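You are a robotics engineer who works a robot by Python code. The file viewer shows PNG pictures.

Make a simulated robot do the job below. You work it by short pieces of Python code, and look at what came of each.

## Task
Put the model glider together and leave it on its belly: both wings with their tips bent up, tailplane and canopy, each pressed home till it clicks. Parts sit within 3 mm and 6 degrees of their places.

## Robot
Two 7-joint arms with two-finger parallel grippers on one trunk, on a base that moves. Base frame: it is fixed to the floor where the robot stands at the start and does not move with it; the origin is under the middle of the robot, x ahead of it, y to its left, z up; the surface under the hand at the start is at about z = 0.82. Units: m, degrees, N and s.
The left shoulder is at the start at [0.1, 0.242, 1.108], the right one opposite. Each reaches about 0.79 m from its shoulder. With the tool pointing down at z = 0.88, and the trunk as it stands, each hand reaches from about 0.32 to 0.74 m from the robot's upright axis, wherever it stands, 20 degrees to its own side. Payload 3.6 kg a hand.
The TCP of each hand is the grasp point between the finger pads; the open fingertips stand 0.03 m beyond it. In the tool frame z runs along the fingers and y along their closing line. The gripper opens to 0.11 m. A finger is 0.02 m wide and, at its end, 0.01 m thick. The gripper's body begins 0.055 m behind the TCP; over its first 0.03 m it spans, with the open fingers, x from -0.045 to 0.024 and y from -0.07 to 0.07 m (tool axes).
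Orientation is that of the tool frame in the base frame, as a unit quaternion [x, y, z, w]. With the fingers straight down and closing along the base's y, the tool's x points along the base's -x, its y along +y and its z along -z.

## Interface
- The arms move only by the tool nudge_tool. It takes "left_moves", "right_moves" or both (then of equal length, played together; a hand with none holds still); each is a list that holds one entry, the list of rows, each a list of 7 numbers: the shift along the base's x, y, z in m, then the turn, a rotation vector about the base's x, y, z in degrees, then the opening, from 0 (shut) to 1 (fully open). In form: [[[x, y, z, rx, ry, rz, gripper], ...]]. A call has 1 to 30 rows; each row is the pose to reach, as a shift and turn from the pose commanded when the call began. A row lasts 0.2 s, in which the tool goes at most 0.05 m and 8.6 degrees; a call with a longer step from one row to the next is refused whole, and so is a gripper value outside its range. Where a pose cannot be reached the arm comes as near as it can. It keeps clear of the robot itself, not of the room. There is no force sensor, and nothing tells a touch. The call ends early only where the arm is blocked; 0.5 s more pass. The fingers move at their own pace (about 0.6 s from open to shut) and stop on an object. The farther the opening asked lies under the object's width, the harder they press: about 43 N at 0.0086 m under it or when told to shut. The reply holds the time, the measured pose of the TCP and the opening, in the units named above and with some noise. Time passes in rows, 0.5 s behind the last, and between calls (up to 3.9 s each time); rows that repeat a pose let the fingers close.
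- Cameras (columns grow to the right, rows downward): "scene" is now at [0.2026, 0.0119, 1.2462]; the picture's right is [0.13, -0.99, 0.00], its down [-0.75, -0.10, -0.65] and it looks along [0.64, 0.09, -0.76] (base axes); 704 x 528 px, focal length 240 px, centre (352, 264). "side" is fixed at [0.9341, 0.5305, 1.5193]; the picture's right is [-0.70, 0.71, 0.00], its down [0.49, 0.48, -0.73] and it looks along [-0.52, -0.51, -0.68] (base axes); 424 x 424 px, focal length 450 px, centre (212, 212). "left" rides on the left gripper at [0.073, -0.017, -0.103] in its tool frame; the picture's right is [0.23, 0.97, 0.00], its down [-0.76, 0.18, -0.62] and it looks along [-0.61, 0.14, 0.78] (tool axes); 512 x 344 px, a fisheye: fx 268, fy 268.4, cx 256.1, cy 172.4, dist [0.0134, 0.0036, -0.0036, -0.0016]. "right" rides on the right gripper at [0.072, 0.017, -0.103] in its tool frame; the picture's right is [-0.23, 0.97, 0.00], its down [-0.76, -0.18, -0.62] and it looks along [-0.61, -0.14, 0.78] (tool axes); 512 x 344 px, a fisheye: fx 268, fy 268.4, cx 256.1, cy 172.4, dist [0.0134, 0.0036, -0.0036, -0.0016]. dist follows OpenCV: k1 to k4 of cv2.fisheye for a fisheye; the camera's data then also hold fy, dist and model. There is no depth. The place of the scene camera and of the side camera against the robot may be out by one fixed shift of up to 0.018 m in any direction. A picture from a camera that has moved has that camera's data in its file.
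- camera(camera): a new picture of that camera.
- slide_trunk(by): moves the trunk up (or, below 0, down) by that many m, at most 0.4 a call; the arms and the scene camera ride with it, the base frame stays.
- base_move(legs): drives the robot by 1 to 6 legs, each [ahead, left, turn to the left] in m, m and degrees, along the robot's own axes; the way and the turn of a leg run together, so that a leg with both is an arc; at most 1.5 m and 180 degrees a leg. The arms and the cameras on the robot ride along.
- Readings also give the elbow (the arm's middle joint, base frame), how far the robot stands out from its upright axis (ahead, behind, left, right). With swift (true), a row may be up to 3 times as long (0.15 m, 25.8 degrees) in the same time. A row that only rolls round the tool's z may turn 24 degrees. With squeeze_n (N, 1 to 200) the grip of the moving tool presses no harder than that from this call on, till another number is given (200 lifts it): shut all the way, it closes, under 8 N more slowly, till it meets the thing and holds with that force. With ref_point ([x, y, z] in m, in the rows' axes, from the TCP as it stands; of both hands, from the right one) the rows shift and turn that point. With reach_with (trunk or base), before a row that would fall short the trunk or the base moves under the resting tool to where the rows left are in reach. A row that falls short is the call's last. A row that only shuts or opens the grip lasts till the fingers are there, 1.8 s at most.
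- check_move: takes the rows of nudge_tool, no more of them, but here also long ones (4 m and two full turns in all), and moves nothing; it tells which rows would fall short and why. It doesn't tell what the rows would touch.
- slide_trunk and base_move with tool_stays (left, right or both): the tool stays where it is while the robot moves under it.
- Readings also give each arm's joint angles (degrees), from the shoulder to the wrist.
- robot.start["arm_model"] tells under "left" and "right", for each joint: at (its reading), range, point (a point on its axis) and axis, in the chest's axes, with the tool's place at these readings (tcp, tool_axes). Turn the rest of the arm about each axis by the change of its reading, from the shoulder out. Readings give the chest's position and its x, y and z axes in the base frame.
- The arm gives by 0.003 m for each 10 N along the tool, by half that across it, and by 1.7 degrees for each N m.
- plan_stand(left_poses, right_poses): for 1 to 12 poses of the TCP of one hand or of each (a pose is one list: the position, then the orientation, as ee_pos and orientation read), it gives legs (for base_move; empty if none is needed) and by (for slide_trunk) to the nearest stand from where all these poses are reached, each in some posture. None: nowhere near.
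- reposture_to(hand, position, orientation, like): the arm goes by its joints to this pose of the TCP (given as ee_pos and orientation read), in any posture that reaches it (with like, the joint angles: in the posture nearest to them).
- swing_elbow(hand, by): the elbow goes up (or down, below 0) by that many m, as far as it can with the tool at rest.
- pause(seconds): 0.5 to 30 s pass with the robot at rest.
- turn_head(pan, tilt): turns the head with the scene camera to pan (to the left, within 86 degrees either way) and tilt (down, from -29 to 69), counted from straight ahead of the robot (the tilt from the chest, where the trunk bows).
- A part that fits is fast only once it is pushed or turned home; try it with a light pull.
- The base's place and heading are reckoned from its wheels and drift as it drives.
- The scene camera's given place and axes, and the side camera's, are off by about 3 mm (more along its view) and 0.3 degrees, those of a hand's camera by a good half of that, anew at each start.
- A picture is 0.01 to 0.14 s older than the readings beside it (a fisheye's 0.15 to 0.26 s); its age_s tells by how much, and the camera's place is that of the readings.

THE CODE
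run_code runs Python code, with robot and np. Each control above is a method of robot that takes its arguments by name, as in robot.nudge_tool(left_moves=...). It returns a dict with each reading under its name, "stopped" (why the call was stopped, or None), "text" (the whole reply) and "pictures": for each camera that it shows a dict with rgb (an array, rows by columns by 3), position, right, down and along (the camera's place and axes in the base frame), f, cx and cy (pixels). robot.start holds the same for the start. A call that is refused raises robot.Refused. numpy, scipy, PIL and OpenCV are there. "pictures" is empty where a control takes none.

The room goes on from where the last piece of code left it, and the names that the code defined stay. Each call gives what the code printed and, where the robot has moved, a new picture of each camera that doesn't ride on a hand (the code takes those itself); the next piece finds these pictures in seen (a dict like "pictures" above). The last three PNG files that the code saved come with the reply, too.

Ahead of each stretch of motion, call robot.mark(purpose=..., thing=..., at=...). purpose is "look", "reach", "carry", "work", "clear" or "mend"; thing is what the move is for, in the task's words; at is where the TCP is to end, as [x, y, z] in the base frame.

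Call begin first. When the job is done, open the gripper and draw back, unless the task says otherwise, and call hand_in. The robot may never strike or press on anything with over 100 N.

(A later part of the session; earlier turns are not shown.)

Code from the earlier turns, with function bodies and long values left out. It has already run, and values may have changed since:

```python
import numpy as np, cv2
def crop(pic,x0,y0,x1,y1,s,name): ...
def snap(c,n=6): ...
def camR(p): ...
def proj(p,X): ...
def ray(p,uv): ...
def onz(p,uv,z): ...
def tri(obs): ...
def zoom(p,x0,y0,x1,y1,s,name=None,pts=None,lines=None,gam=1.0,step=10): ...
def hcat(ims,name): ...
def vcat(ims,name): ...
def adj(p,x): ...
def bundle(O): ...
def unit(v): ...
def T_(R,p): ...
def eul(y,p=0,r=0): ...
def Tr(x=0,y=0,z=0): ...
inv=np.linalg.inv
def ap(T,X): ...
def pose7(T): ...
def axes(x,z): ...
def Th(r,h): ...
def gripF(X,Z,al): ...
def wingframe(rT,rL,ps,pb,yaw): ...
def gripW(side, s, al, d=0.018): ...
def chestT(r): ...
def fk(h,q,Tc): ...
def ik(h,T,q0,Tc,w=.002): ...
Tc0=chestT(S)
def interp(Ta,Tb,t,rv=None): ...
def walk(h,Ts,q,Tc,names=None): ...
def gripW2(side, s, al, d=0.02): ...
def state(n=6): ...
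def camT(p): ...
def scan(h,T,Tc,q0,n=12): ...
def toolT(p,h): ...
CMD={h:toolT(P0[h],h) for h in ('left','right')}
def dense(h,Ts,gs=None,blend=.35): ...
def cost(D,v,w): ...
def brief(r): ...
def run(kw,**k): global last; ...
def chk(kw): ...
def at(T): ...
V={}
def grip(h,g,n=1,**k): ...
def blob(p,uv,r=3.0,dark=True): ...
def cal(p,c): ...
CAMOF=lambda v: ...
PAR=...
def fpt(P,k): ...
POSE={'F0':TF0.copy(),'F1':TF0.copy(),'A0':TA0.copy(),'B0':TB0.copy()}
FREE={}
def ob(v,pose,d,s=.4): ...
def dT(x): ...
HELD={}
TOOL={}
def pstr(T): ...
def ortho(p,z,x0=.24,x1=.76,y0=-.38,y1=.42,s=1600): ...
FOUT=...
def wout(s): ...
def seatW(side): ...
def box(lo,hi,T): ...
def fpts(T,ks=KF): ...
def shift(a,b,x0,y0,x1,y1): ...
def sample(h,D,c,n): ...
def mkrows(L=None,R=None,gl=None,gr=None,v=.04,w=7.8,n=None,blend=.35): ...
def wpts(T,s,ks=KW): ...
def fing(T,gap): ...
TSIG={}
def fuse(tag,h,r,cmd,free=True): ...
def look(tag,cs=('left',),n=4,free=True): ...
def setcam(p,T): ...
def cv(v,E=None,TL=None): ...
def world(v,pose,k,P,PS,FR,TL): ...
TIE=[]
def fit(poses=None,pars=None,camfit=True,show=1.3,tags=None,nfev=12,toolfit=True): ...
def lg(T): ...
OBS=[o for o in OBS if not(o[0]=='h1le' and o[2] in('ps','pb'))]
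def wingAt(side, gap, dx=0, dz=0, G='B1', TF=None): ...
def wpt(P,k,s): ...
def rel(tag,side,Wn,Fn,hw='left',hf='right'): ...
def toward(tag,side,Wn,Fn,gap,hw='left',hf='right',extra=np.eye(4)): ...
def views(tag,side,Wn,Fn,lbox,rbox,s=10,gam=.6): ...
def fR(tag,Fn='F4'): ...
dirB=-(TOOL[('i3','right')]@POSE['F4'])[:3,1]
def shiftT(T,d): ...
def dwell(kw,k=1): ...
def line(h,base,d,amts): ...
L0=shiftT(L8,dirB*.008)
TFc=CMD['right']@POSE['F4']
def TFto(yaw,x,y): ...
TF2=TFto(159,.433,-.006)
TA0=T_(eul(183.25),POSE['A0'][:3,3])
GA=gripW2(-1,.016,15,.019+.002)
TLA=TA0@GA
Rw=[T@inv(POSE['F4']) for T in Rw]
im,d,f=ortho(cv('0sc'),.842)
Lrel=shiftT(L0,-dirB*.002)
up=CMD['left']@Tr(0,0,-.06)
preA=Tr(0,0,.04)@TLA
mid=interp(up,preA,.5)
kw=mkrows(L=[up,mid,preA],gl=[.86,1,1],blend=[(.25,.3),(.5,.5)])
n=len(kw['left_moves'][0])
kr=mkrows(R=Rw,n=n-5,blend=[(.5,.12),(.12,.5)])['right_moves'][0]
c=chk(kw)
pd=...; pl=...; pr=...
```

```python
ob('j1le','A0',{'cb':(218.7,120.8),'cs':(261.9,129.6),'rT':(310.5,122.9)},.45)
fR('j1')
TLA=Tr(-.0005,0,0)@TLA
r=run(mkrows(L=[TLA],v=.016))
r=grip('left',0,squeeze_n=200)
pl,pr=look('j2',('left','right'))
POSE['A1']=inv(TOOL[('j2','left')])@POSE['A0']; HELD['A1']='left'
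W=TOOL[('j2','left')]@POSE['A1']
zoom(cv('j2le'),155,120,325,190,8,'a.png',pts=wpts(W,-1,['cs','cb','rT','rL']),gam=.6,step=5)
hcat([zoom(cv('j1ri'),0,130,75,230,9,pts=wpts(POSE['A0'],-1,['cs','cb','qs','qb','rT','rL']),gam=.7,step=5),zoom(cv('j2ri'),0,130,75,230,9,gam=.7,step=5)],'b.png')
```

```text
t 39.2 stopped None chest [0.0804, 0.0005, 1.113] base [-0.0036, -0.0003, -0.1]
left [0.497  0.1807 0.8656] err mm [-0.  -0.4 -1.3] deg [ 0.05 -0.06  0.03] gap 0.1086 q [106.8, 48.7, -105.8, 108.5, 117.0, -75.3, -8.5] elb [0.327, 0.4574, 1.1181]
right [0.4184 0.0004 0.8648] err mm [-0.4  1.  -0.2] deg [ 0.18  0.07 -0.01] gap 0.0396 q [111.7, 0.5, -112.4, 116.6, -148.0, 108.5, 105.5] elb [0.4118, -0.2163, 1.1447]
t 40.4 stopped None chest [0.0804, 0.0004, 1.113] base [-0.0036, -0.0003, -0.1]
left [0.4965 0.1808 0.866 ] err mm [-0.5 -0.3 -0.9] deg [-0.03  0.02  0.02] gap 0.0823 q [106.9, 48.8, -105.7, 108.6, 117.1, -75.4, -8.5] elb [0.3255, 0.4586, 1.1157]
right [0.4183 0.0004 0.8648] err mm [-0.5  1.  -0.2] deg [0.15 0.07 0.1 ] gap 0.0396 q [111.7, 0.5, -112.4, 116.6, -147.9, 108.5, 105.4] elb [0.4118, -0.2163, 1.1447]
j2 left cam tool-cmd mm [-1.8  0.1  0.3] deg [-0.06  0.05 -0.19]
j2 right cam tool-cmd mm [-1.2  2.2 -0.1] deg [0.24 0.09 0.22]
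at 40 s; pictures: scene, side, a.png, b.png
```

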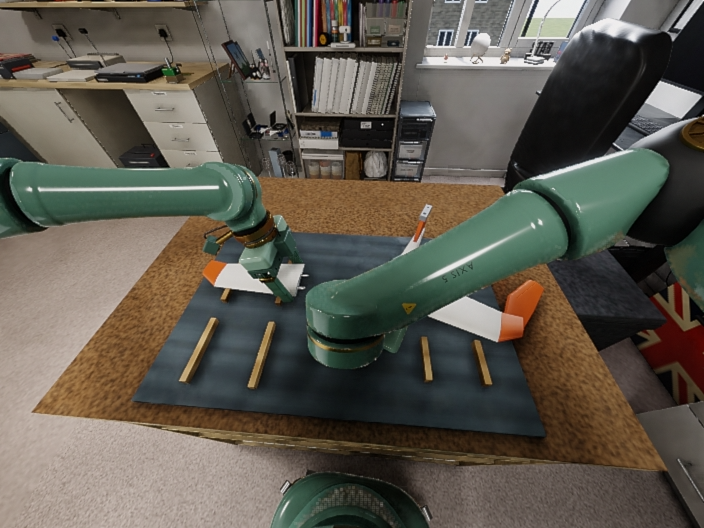

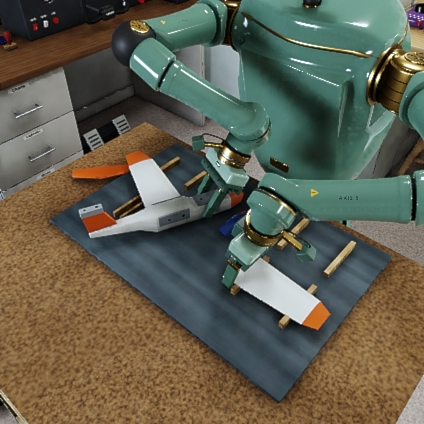

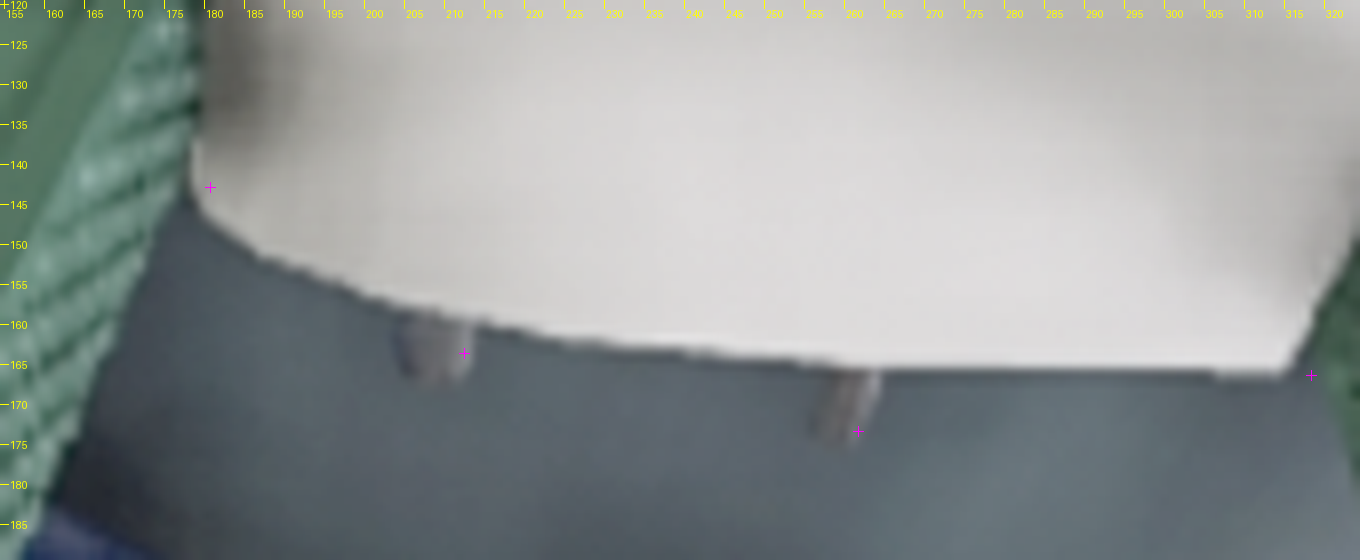

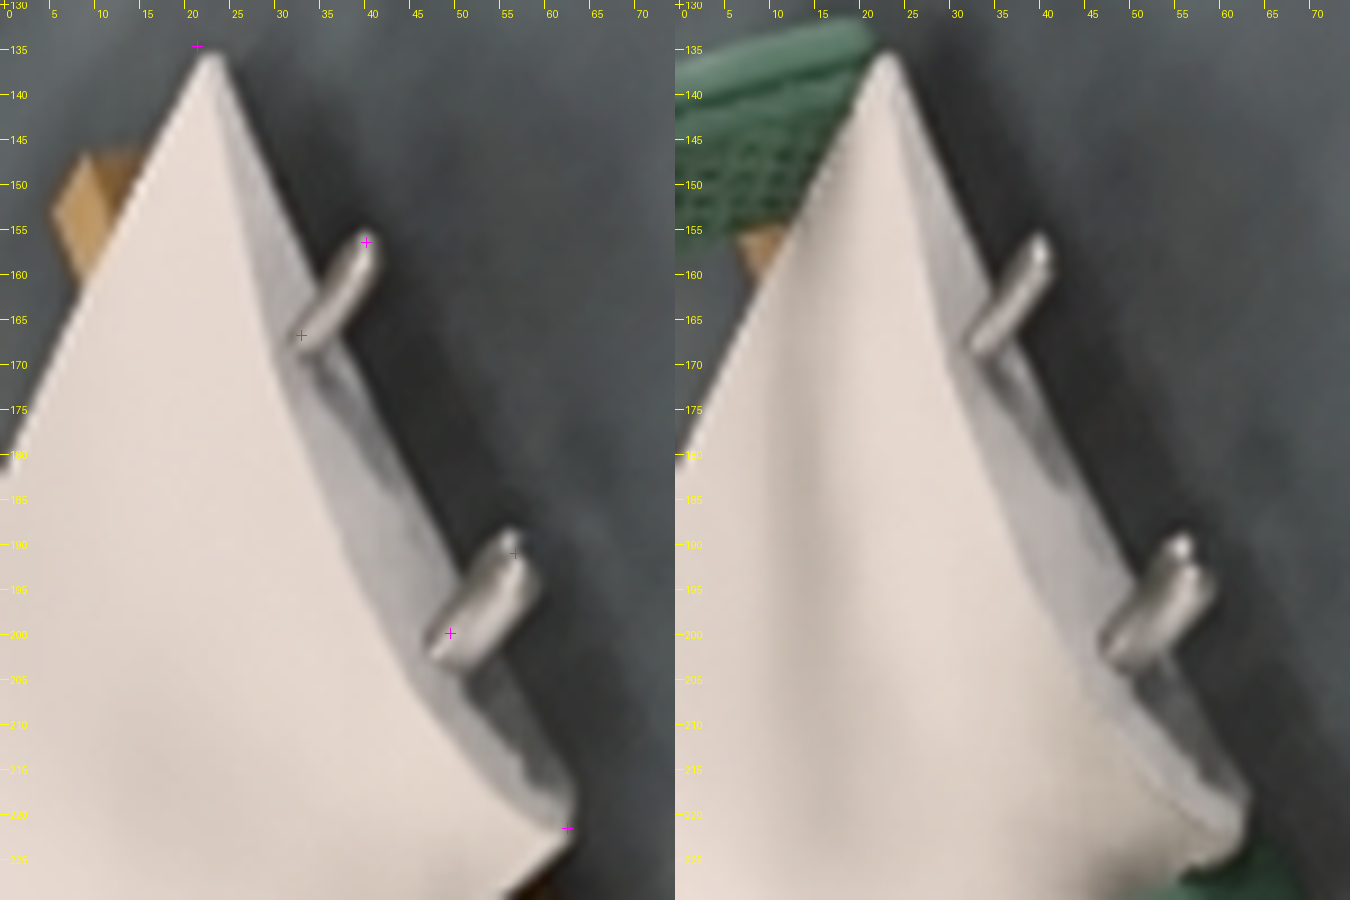

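```python
ob('j2le','A1',{'cb':(208.5,163.4),'cs':(258.6,172.8),'rT':(315.6,166.4)},.35)
ob('j1ri','A0',{'cs':(39.4,158.3),'cb':(55.8,192.8),'rT':(23,135.3),'qs':(33,167),'qb':(50,201)},.7)
ob('j2ri','A1',{'cs':(39.4,158.3),'cb':(55.5,193),'rT':(23,135.3),'qs':(33,167),'qb':(49.8,201)},.7); fR('j2')
TIE.append((['A1'],lambda s:lg(inv(s['S']['A0'])@s['T'][('j2','left')]@s['S']['A1'])/np.array([.0005,.0005,.0003,.003,.005,.01])))
for t_ in TSIG: TSIG[t_]=(.0008,.002)
SD=fit(show=1.5,pars=['wXs','wXb','wW','wZ','gS','gL'])
TFn=TOOL[('j2','right')]@POSE['F4']; print(pstr(TFn))
way=[Tr(0,-.003,.028)@CMD['left'],wingAt(-1,.07,-.004,.014,'A1'),wingAt(-1,.0215,0,0,'A1')]
kw=dwell(mkrows(L=way,blend=[(.5,.2),(.4,.4)],v=.028)); c=chk(kw)
robot.mark(purpose='carry',thing='right wing',at=at(way[-1]))
r=run(kw)
pl,pr=look('j3',('left','right'))
def views(tag,side,Wn,Fn,lbox,rbox,s=10,gam=.6,s2=14):
    W=TOOL[(tag,'left')]@POSE[Wn]; Tf=TOOL[(tag,'right')]@POSE[Fn]; L='L' if side>0 else 'R'
    pts=np.vstack([wpts(W,side,['cs','cb','qb','qs','rT']),fpts(Tf,['f'+L+'b','f'+L+'s','p'+L+'Rt','p'+L+'Ft'])])
    zoom(cv(tag+'le'),*lbox,s,'a.png',pts=pts,gam=gam,step=5); zoom(cv(tag+'ri'),*rbox,s2,'b.png',pts=pts,gam=gam,step=5)
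views('j3',-1,'A1','F4',(170,135,320,215),(120,0,210,90),s=9,s2=12)
```

```text
off f2le F0 pRFt [-1.7  0. ]
  off h1le B0 rL [ 1.8 -1.6]
it 4 rms px 0.39
{'scene': ([11.5, -0.9, -4.0], [0.34, 0.04, -0.17]), 'side': ([7.1, -1.5, -2.4], [-0.01, -0.06, -0.03]), 'left': ([0.5, 0.0, -2.0], [-0.0, -0.01, 0.19]), 'right': ([0.1, 1.0, 1.0], [-0.11, 0.11, -0.16])}
wXs -83.6±0.1 wXb -51.7±0.1 wW 24.4±0.1 wZ -7.5±0.2 gS 15.9±0.1 gL 16.0±0.1
A0 [492.3 159.4 846.8] ypr [-176.81   -0.46    0.03] sd [0.3 0.3 0.8] [0.1 0.3 0.1]
A1 [-15.1  -6.8  24.2] ypr [-89.71   0.57 165.01] sd [0.3 0.6 0.8] [0.2 0.3 0.4]
B0 [332.3 327.1 846.8] ypr [-176.58   -0.54   -0.04] sd [0.4 0.4 0.8] [0.1 0.3 0.1]
B1 [-15.    6.5  24.2] ypr [  89.94    0.75 -165.15] sd [0.3 0.4 0.7] [0.2 0.3 0.2]
F0 [685.5  77.6 865.7] ypr [-69.75   2.78  -9.7 ] sd [0.4 0.4 0.8] [0.3 0.1 0.1]
F1 [684.   77.6 866.7] ypr [-69.5    2.01  -7.51] sd [0.4 0.5 0.9] [0.4 0.2 0.1]
F2 [465.4   5.9 873. ] ypr [-134.92   -0.1    -0.11] sd [0.4 0.4 0.9] [0.4 0.2 0.1]
F3 [464.5   5.9 868.4] ypr [-135.12   -0.13    0.01] sd [0.3 0.3 0.8] [0.2 0.1 0.1]
F4 [14.7  0.   5. ] ypr [-179.65   30.8  -179.81] sd [0.3 0.4 0.8] [0.3 0.1 0.1]
[432.6  -5.3 868.2] ypr [158.92   0.12  -0.09]
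rows 10 | every row is in reach
t 42.7 stopped None chest [0.0807, 0.0004, 1.1123] base [-0.0036, -0.0003, -0.1]
left [0.5253 0.0311 0.88  ] err mm [-0.5  0.7 -0.4] deg [0.02 0.19 0.01] gap 0.0823 q [104.6, 20.9, -100.4, 87.9, 126.3, -82.2, -23.3] elb [0.4038, 0.3262, 1.1121]
right [0.4184 0.0003 0.8648] err mm [-0.4  0.9 -0.2] deg [ 0.18  0.07 -0.01] gap 0.0396 q [111.8, 0.5, -112.3, 116.7, -147.9, 108.5, 105.4] elb [0.4118, -0.2163, 1.1447]
j3 left cam tool-cmd mm [-1.2 -0.5 -0. ] deg [-0.17  0.27 -0.25]
j3 right cam tool-cmd mm [-1.1  2.1 -0.1] deg [0.25 0.08 0.21]
at 43 s; pictures: scene, side, a.png, b.png
```

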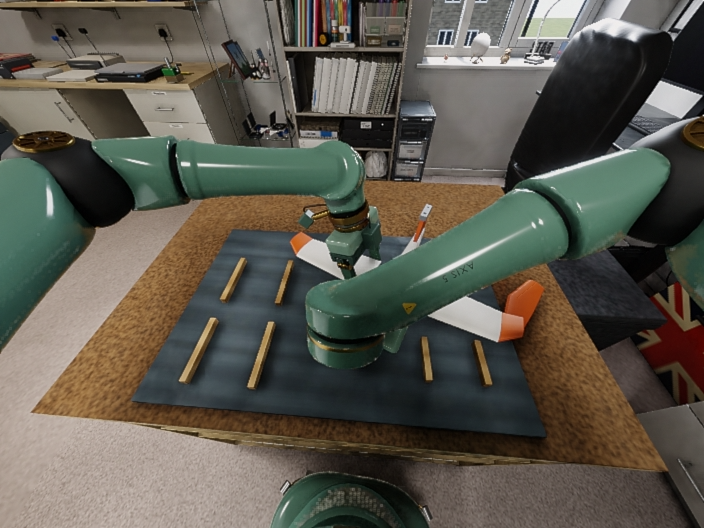

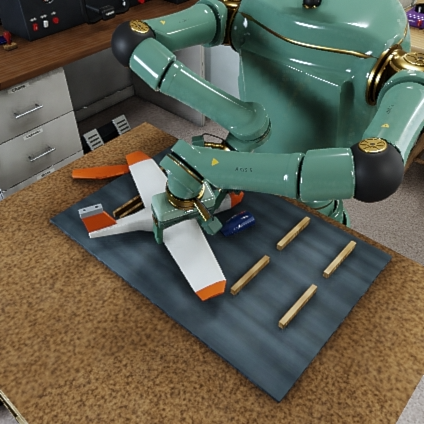

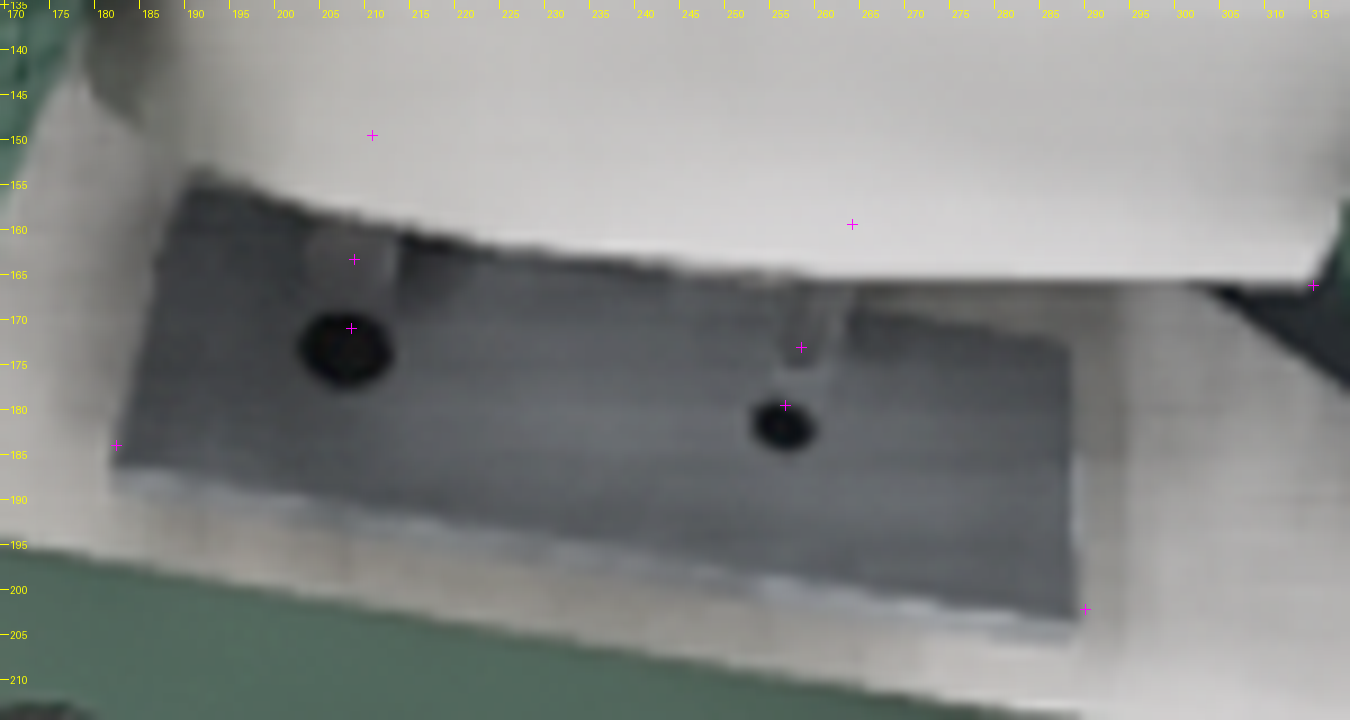

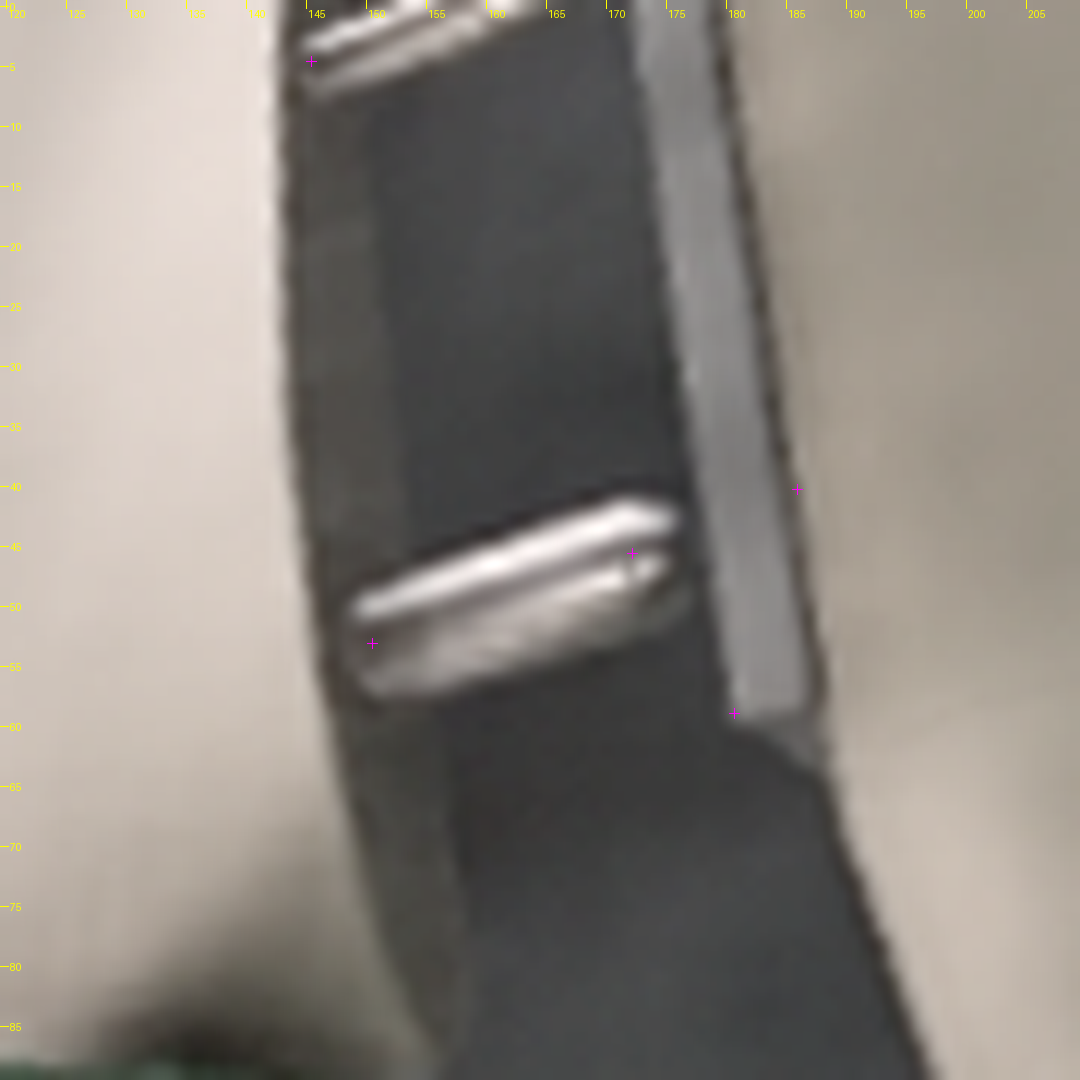

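```python
fR('j3')
for h in('left','right'): TSIG[('j3',h)]=(.0008,.002)
ob('j3le','A1',{'cb':(208.5,163.4),'cs':(258.6,172.8),'rT':(315.6,166.4)},.35)
ob('j3le','F4',{'fRb':blob(pl,(207.9,173.4),6.5),'fRs':blob(pl,(256.6,181.8),4.6)},.25); print(OBS[-2:])
ob('j3le','F4',{'pRFt':(181.7,186.2),'pRRt':(289.2,203.3),'pRRb':(288.4,172.8)},.7)
ob('j3ri','A1',{'cb':(172.3,46.4),'qb':(150.6,53.4),'qs':(145.8,4.7)},.4)
SD=fit(show=1.2,pars=['wXs','wXb','wW','wZ','gS','gL','pU','pD','pXr','pXf'])
print('wing in seat frame',pstr(rel('j3',-1,'A1','F4')))
```

```text
[('j3le', 'F4', 'fRb', array([207.726 , 173.2536]), 0.25), ('j3le', 'F4', 'fRs', array([256.4517, 181.8693]), 0.25)]
  off 0le F0 pRRt [-1.4 -0.5]
  off 0ri F0 tFR [1.1 0.9]
  off 0si F0 pLRt [-0.4  1.2]
  off f2le F0 pRFt [-1.7  0. ]
  off g1sc F2 cRL [ 1.1 -0.6]
  off h1le B0 rL [ 1.8 -1.6]
  off j1ri A0 rT [-1.4  0.2]
  off j2ri A1 rT [-1.3 -0. ]
it 4 rms px 0.38
{'scene': ([11.5, -0.8, -3.9], [0.33, 0.04, -0.17]), 'side': ([7.0, -1.4, -2.3], [-0.02, -0.06, -0.03]), 'left': ([0.5, 0.0, -1.9], [-0.01, -0.0, 0.21]), 'right': ([0.1, 0.9, 0.8], [-0.14, 0.12, -0.17])}
wXs -83.6±0.1 wXb -51.7±0.1 wW 24.4±0.1 wZ -7.4±0.2 gS 16.0±0.0 gL 16.0±0.1 pU 12.9±0.2 pD 11.8±0.3 pXr -106.2±0.2 pXf -37.2±0.1
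A0 [492.3 159.4 846.9] ypr [-176.81   -0.48    0.02] sd [0.3 0.3 0.8] [0.1 0.2 0.1]
A1 [-15.1  -6.8  24. ] ypr [-89.58   0.66 164.98] sd [0.3 0.4 0.8] [0.2 0.2 0.3]
B0 [332.3 327.2 846.9] ypr [-176.58   -0.55   -0.04] sd [0.4 0.4 0.8] [0.1 0.3 0.1]
B1 [-15.1   6.5  24.2] ypr [  89.94    0.75 -165.15] sd [0.3 0.4 0.7] [0.2 0.3 0.2]
F0 [685.5  77.7 865.8] ypr [-69.75   2.78  -9.69] sd [0.4 0.4 0.8] [0.3 0.1 0.1]
F1 [684.   77.6 866.8] ypr [-69.5    2.    -7.48] sd [0.4 0.5 0.9] [0.4 0.2 0.1]
F2 [465.5   5.9 873. ] ypr [-134.92   -0.09   -0.08] sd [0.4 0.4 0.9] [0.4 0.2 0.1]
F3 [464.6   5.9 868.5] ypr [-135.11   -0.13    0.02] sd [0.3 0.3 0.8] [0.2 0.1 0.1]
F4 [14.9  0.1  4.8] ypr [-179.65   30.79 -179.81] sd [0.3 0.4 0.8] [0.3 0.1 0.1]
wing in seat frame [  0.3 -21.8  -1.5] ypr [-0.23 -0.13  0.03]
at 43 s; pictures: none, as the robot has not moved
```

```python
T1=toward('j3',-1,'A1','F4',.0175); T2=toward('j3',-1,'A1','F4',.006); L0=toward('j3',-1,'A1','F4',0.)
dirA=unit(L0[:3,3]-T2[:3,3])
robot.mark(purpose='work',thing='right wing',at=at(L0))
r=run(dwell(mkrows(L=[T1,T2],v=.0035,blend=.2)))
pl,pr=look('j4',('left','right'),free=False)
views('j4',-1,'A1','F4',(170,135,320,215),(120,0,210,90),s=9,s2=10)
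print('R cam stick',shift(V['j3ri'],pr,380,85,465,185),blob(pr,(247.5,125),7.5))
```

```text
t 44.3 stopped None chest [0.0807, 0.0004, 1.1123] base [-0.0036, -0.0003, -0.1]
left [0.5202 0.0165 0.8821] err mm [-0.   0.8  0.2] deg [ 0.05 -0.07 -0.01] gap 0.0823 q [105.1, 19.2, -100.5, 88.4, 125.5, -81.6, -21.0] elb [0.4036, 0.317, 1.1141]
right [0.4181 0.0003 0.865 ] err mm [-0.7  0.9 -0. ] deg [ 0.13 -0.04  0.11] gap 0.0396 q [111.9, 0.4, -112.3, 116.7, -148.0, 108.7, 105.6] elb [0.4118, -0.2163, 1.1447]
j4 left cam tool-cmd mm [-0.6 -0.3  0.6] deg [-0.03 -0.13 -0.31]
j4 right cam tool-cmd mm [-0.8  1.1  0.6] deg [0.11 0.07 0.21]
R cam stick [-0.1942 -0.1446] [247.7753 125.3604]
at 44 s; pictures: scene, side, a.png, b.png
```

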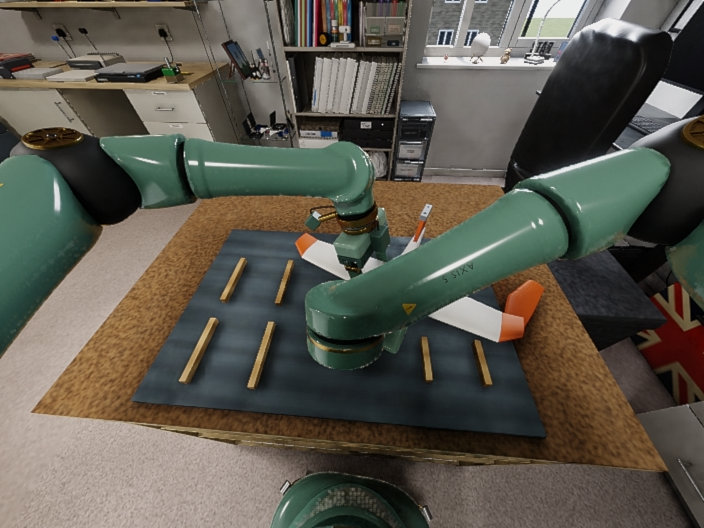

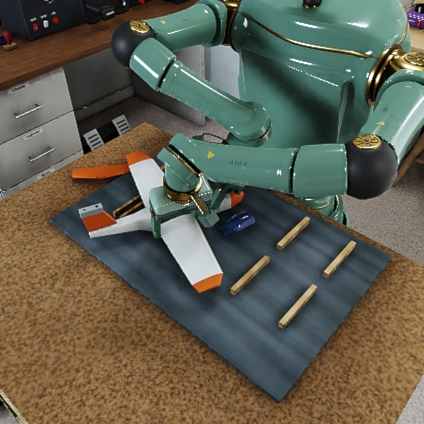

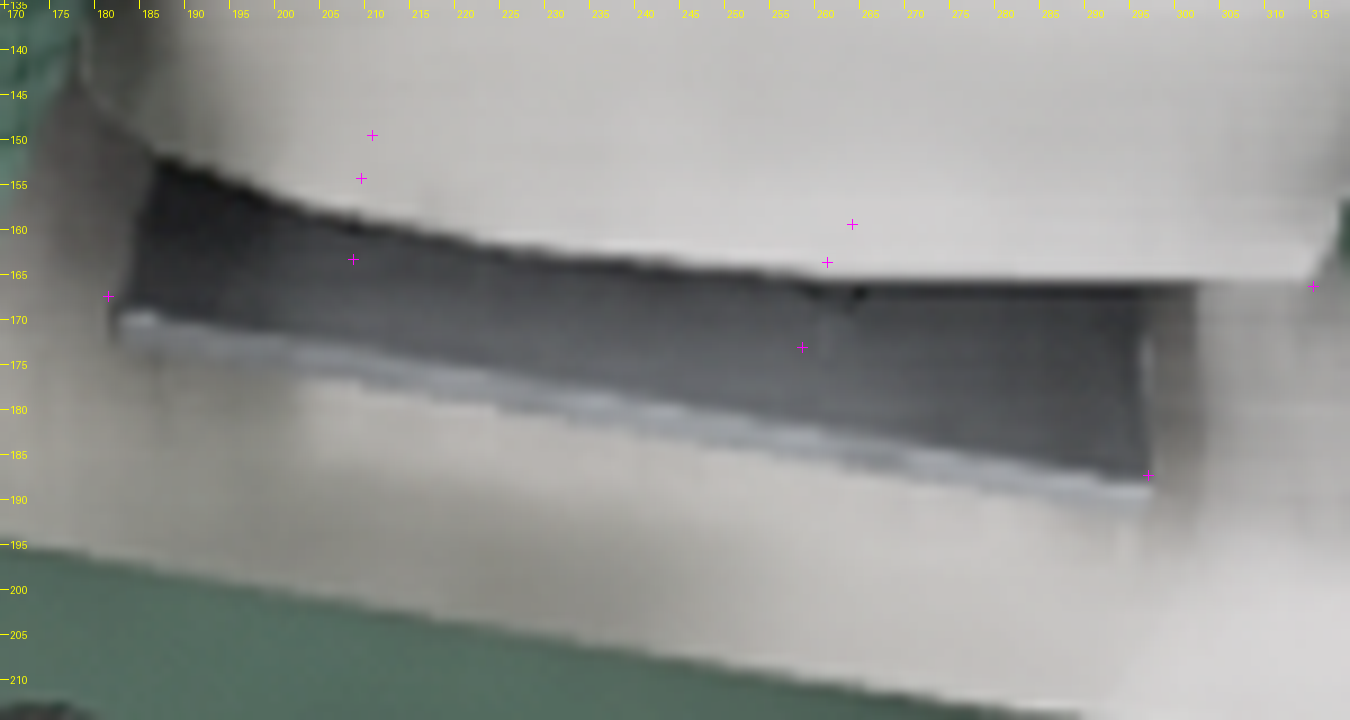

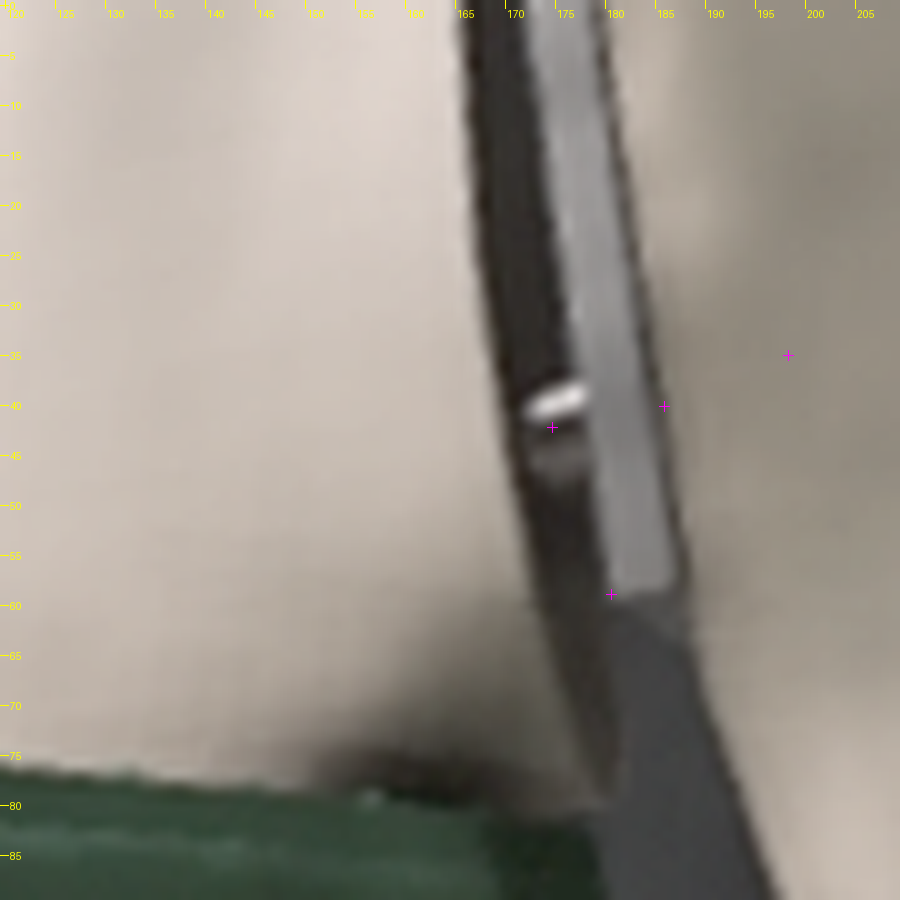

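```python
r=run({'left_moves':[line('left',L0,dirA,[-.003,.001,.005,.008,.0095,.0095])]})
pl5,pr5=look('j5',('left','right'),free=False)
r=run({'left_moves':[line('left',L0,dirA,[.006,.002,-.002,-.004,-.0045,-.0045])]})
pl,pr=look('j6',('left','right'),free=False)
hcat([zoom(pl5,170,135,320,215,4,gam=.6),zoom(pl,170,135,320,215,4,gam=.6)],'a.png')
hcat([zoom(pr5,150,0,210,90,9,gam=.6),zoom(pr,150,0,210,90,9,gam=.6)],'b.png')
for q_ in (pr5,pr): print('R cam stick',shift(V['j3ri'],q_,380,85,465,185),blob(q_,(247.5,125),7.5))
print('joint shift',shift(pl5,pl,185,150,305,195))
```

```text
t 45.6 stopped None chest [0.0807, 0.0004, 1.1123] base [-0.0036, -0.0003, -0.1]
left [0.5169 0.0053 0.8818] err mm [ 2.3  4.1 -0.1] deg [ 0.56 -0.37 -0.99] gap 0.0823 q [105.1, 17.3, -100.5, 87.9, 125.2, -81.9, -20.3] elb [0.4061, 0.3089, 1.1179]
right [ 0.4164 -0.0038  0.8633] err mm [-2.4 -3.2 -1.7] deg [ 0.04 -0.08 -0.89] gap 0.0396 q [111.9, 0.5, -112.4, 117.0, -147.8, 109.3, 106.3] elb [0.4118, -0.2163, 1.1447]
j5 left cam tool-cmd mm [ 1.4  4.1 -0.7] deg [ 0.59 -0.37 -1.07]
j5 right cam tool-cmd mm [-2.4 -0.6  0. ] deg [-0.02  0.04 -0.88]
t 46.9 stopped None chest [0.0807, 0.0003, 1.1123] base [-0.0036, -0.0003, -0.1]
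left [0.5187 0.0116 0.882 ] err mm [-1.  -2.7  0.1] deg [-0.25  0.05  0.47] gap 0.0823 q [104.9, 18.8, -100.3, 88.4, 125.2, -81.4, -20.1] elb [0.4024, 0.3169, 1.1102]
right [0.419  0.0012 0.8658] err mm [0.2 1.8 0.8] deg [ 0.24 -0.17  0.5 ] gap 0.0396 q [111.9, 0.4, -112.2, 116.6, -147.9, 108.4, 105.2] elb [0.4118, -0.2163, 1.1447]
j6 left cam tool-cmd mm [-1.2 -1.2 -0.5] deg [-0.12  0.03  0.28]
j6 right cam tool-cmd mm [-1.4  2.9  0.8] deg [0.22 0.07 0.6 ]
R cam stick [-2.901   0.1319] [247.8059 125.3302]
R cam stick [ 1.0989 -0.024 ] [247.7503 125.3738]
joint shift [-0.8112 -0.0169]
at 47 s; pictures: scene, side, a.png, b.png
```

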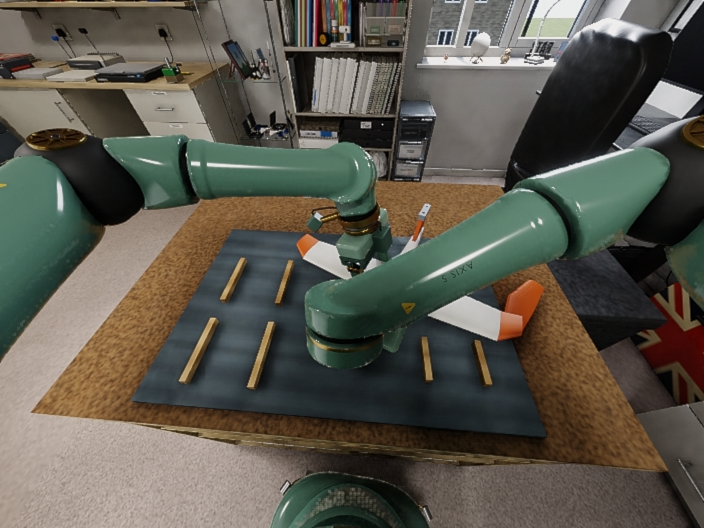

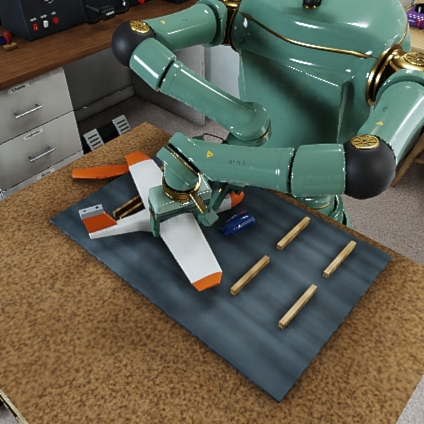

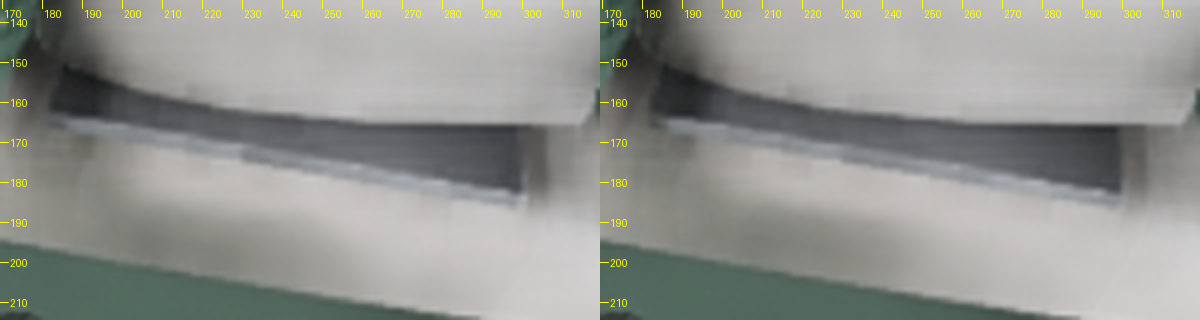

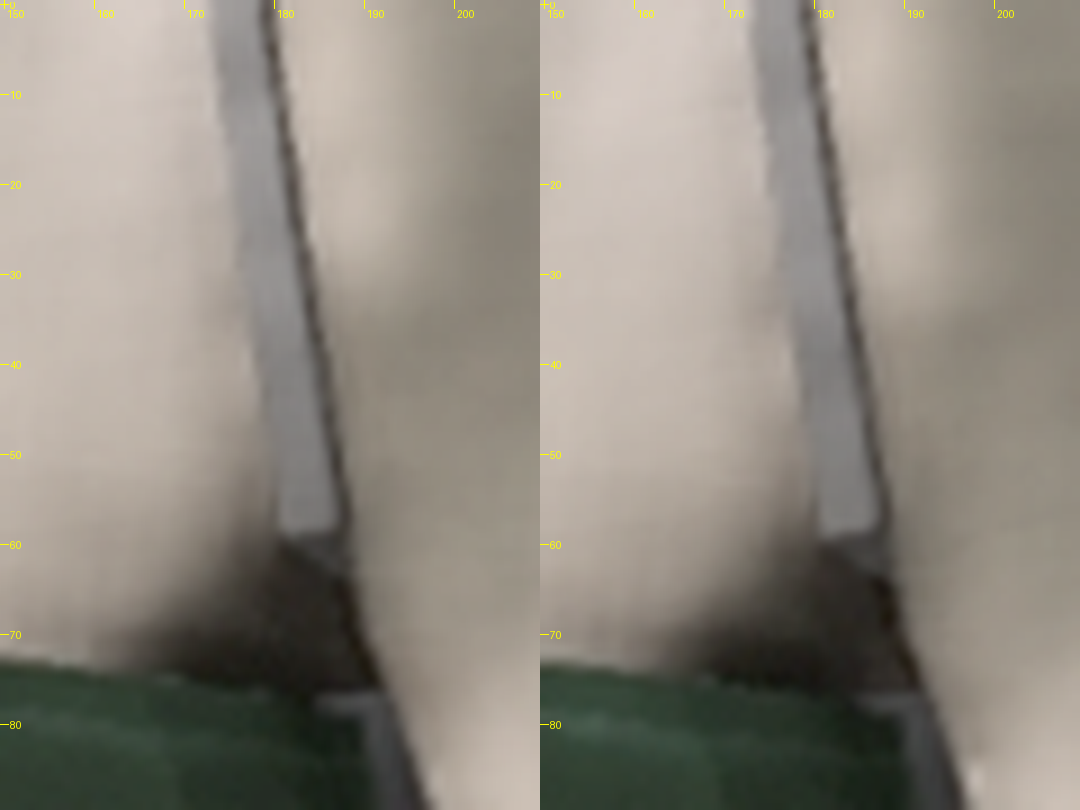

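```python
Tf=TOOL[('j6','right')]@POSE['F4']
tp=np.array([[PAR['tXb'],0,PAR['tZ']],[PAR['tXs'],0,PAR['tZ']],[PAR['tXb'],0,PAR['tZ']+.025],[PAR['tXs'],0,PAR['tZ']+.025]])
print(proj(cv('j6le'),ap(Tf,tp)), ap(inv(Tf),cv('j6le')['position']))
zoom(cv('j6le'),0,0,512,344,2,'a.png',pts=ap(Tf,tp),step=20)
zoom(cv('j6le'),420,200,512,320,9,'b.png',pts=ap(Tf,tp),step=10)
for k in ['TfT','TfL','Tap','TnL','TnT']: print(k,FREE[k])
ps,pd=look('j6',('scene','side'))
TP=np.array([FREE[k] for k in ['TfT','TfL','Tap','TnL','TnT']])
hcat([zoom(cv('j6sc'),490,270,555,350,8,pts=TP),zoom(cv('j6si'),62,145,160,195,8,pts=TP)],'c.png')
```

```text
[[429.4832 287.4665]
 [448.2684 285.6771]
 [434.0594 319.819 ]
 [453.0692 315.8375]] [-0.0562 -0.144   0.0931]
TfT [ 0.549  -0.3445  0.8295]
TfL [ 0.5675 -0.3189  0.832 ]
Tap [ 0.5211 -0.2632  0.8314]
TnL [ 0.4539 -0.2345  0.8309]
TnT [ 0.4351 -0.2602  0.8305]
at 47 s; pictures: a.png, b.png, c.png
```

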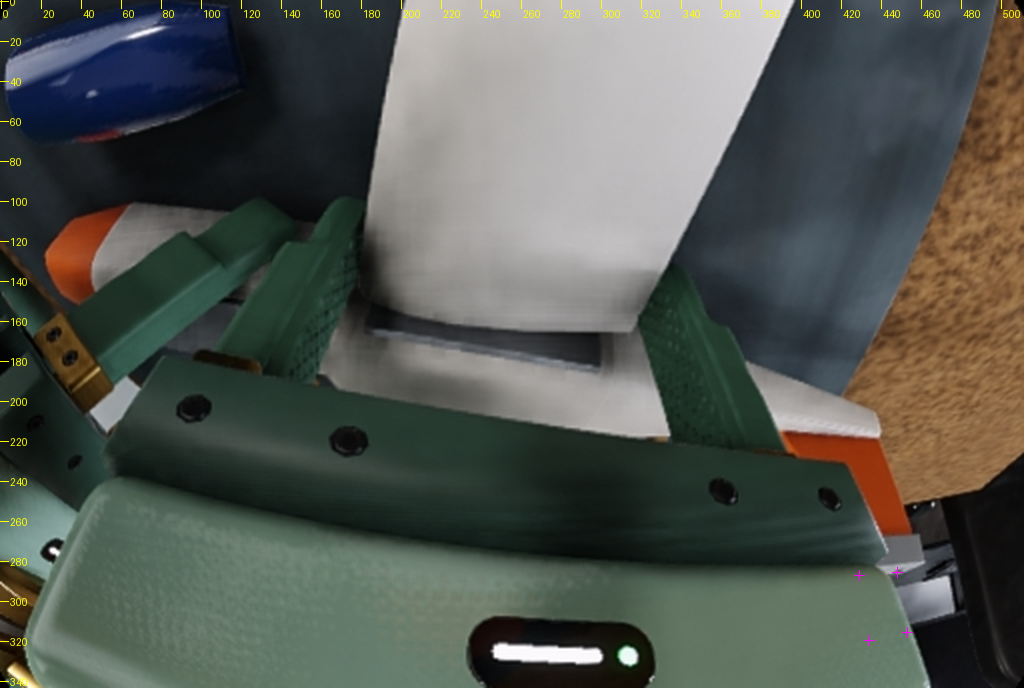

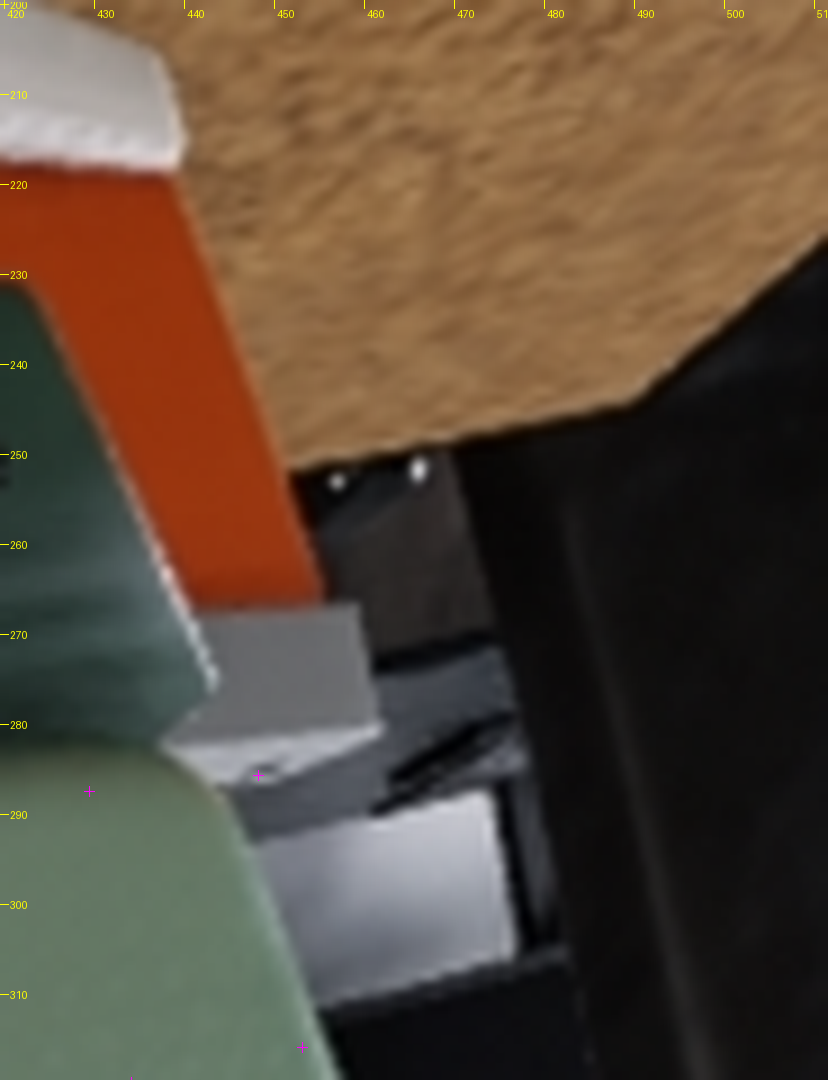

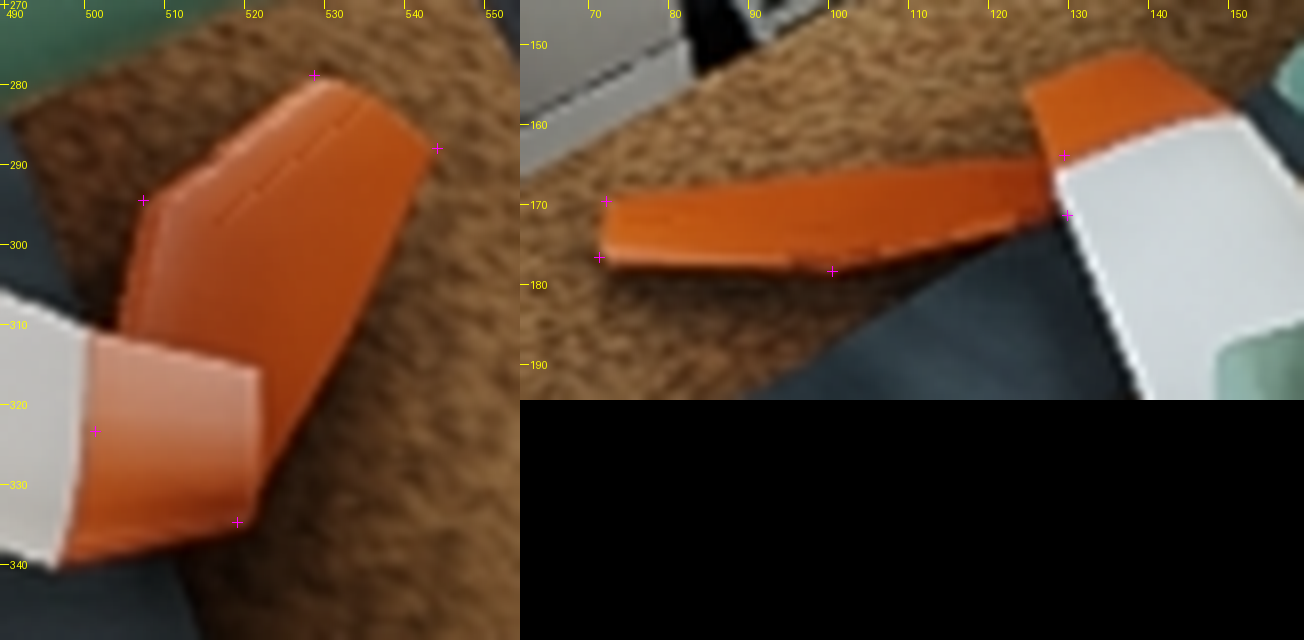

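```python
te=(FREE['TfT']+FREE['TnT'])/2; yT=np.degrees(np.arctan2(*(FREE['TfT']-FREE['TnT'])[[1,0]]))+90
TT0=T_(eul(yT),[te[0],te[1],.8300]); print(pstr(TT0),{k:np.round(ap(inv(TT0),FREE[k])*1000,1) for k in ['TfT','TfL','Tap','TnL','TnT']})
def gripT(al,dep,cx=.025):  # tailplane frame: origin mid trailing edge; camera on its right side, lean toward its left
    a=np.radians(al); z=np.array([0,-np.sin(a),-np.cos(a)]); return T_(axes([0,-1,0],z),np.array([cx,0,0])-(.03-dep)*z)
TRT=TT0@gripT(6,.006); print(pstr(TRT))
preT=Tr(0,0,.045)@TRT
up=Tr(-.005,0,.06)@CMD['right']; mid=interp(up,preT,.6); mid[2,3]=.935
TFn=TOOL[('j3','right')]@POSE['F4']
TRins=TFn@Tr(-.257,0,.061+.02)@gripT(6,.006)
chk(mkrows(R=[up,mid,preT,TRT,Tr(0,0,.1)@TRT,TRins],v=.05,w=8.5,n=30))
robot.mark(purpose='clear',thing='fuselage',at=at(up))
r=run({'left_moves':[line('left',L0,dirA,[-.002,-.0005,-.0005])],'right_moves':[[[0,0,0,0,0,0,g] for g in (0,.3,.56)]]})
kw=mkrows(R=[up,mid,preT],gr=[.56,.56,.56],blend=[(.3,.25),(.5,.4)]); kw=dwell(kw); c=chk(kw)
if 'every row is in reach' in c['text'] and last['right_finger_gap']>.05:
    robot.mark(purpose='reach',thing='tailplane',at=at(TRT))
    r=run(kw)
    pl,pr=look('k1',('left','right'))
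    zoom(cv('k1ri'),150,0,380,230,5,'a.png',pts=TP,lines=fing(TRT,.06),step=10)
```

```text
[ 492.1 -302.4  830. ] ypr [53.51  0.    0.  ] {'TfT': array([  0. , -70.9,  -0.5]), 'TfL': array([ 31.5, -70.5,   2. ]), 'Tap': array([48.8, -0.1,  1.4]), 'TnL': array([31.9, 71. ,  0.9]), 'TnT': array([ 0. , 70.9,  0.5])}
[ 504.9 -280.8  853.9] ypr [-36.49  -6.   180.  ]
rows 30 | every row is in reach
t 47.8 stopped None chest [0.0807, 0.0004, 1.1123] base [-0.0036, -0.0003, -0.1]
left [0.5174 0.0102 0.8807] err mm [-0.8 -0.4 -1.2] deg [ 0.15 -0.   -0.03] gap 0.0823 q [104.9, 18.5, -100.3, 88.5, 125.1, -81.6, -20.0] elb [0.4041, 0.3142, 1.1133]
right [ 0.4187 -0.0001  0.8647] err mm [-0.1  0.5 -0.3] deg [ 0.27 -0.06  0.03] gap 0.0614 q [111.8, 0.5, -112.3, 116.6, -147.9, 108.6, 105.6] elb [0.4118, -0.2163, 1.1447]
rows 12 | every row is in reach
t 50.5 stopped None chest [0.081, -0.0012, 1.1125] base [-0.0036, -0.0003, -0.1]
left [0.5175 0.012  0.8809] err mm [-0.7  1.4 -1. ] deg [ 0.15 -0.   -0.03] gap 0.0823 q [104.6, 18.3, -100.3, 88.0, 125.1, -81.5, -20.3] elb [0.4053, 0.3114, 1.1141]
right [ 0.5045 -0.2823  0.8978] err mm [-0.4 -1.5 -1.1] deg [-0.04  0.1  -0.06] gap 0.0614 q [114.5, 55.2, -108.8, 110.6, -121.6, 94.9, 63.1] elb [0.2976, -0.4833, 1.141]
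k1 left cam tool-cmd mm [-1.1 -0.9 -0.6] deg [ 0.1   0.02 -0.08]
k1 right cam tool-cmd mm [ 0.2 -0.2 -0.3] deg [0.01 0.04 0.15]
at 51 s; pictures: scene, side, a.png
```

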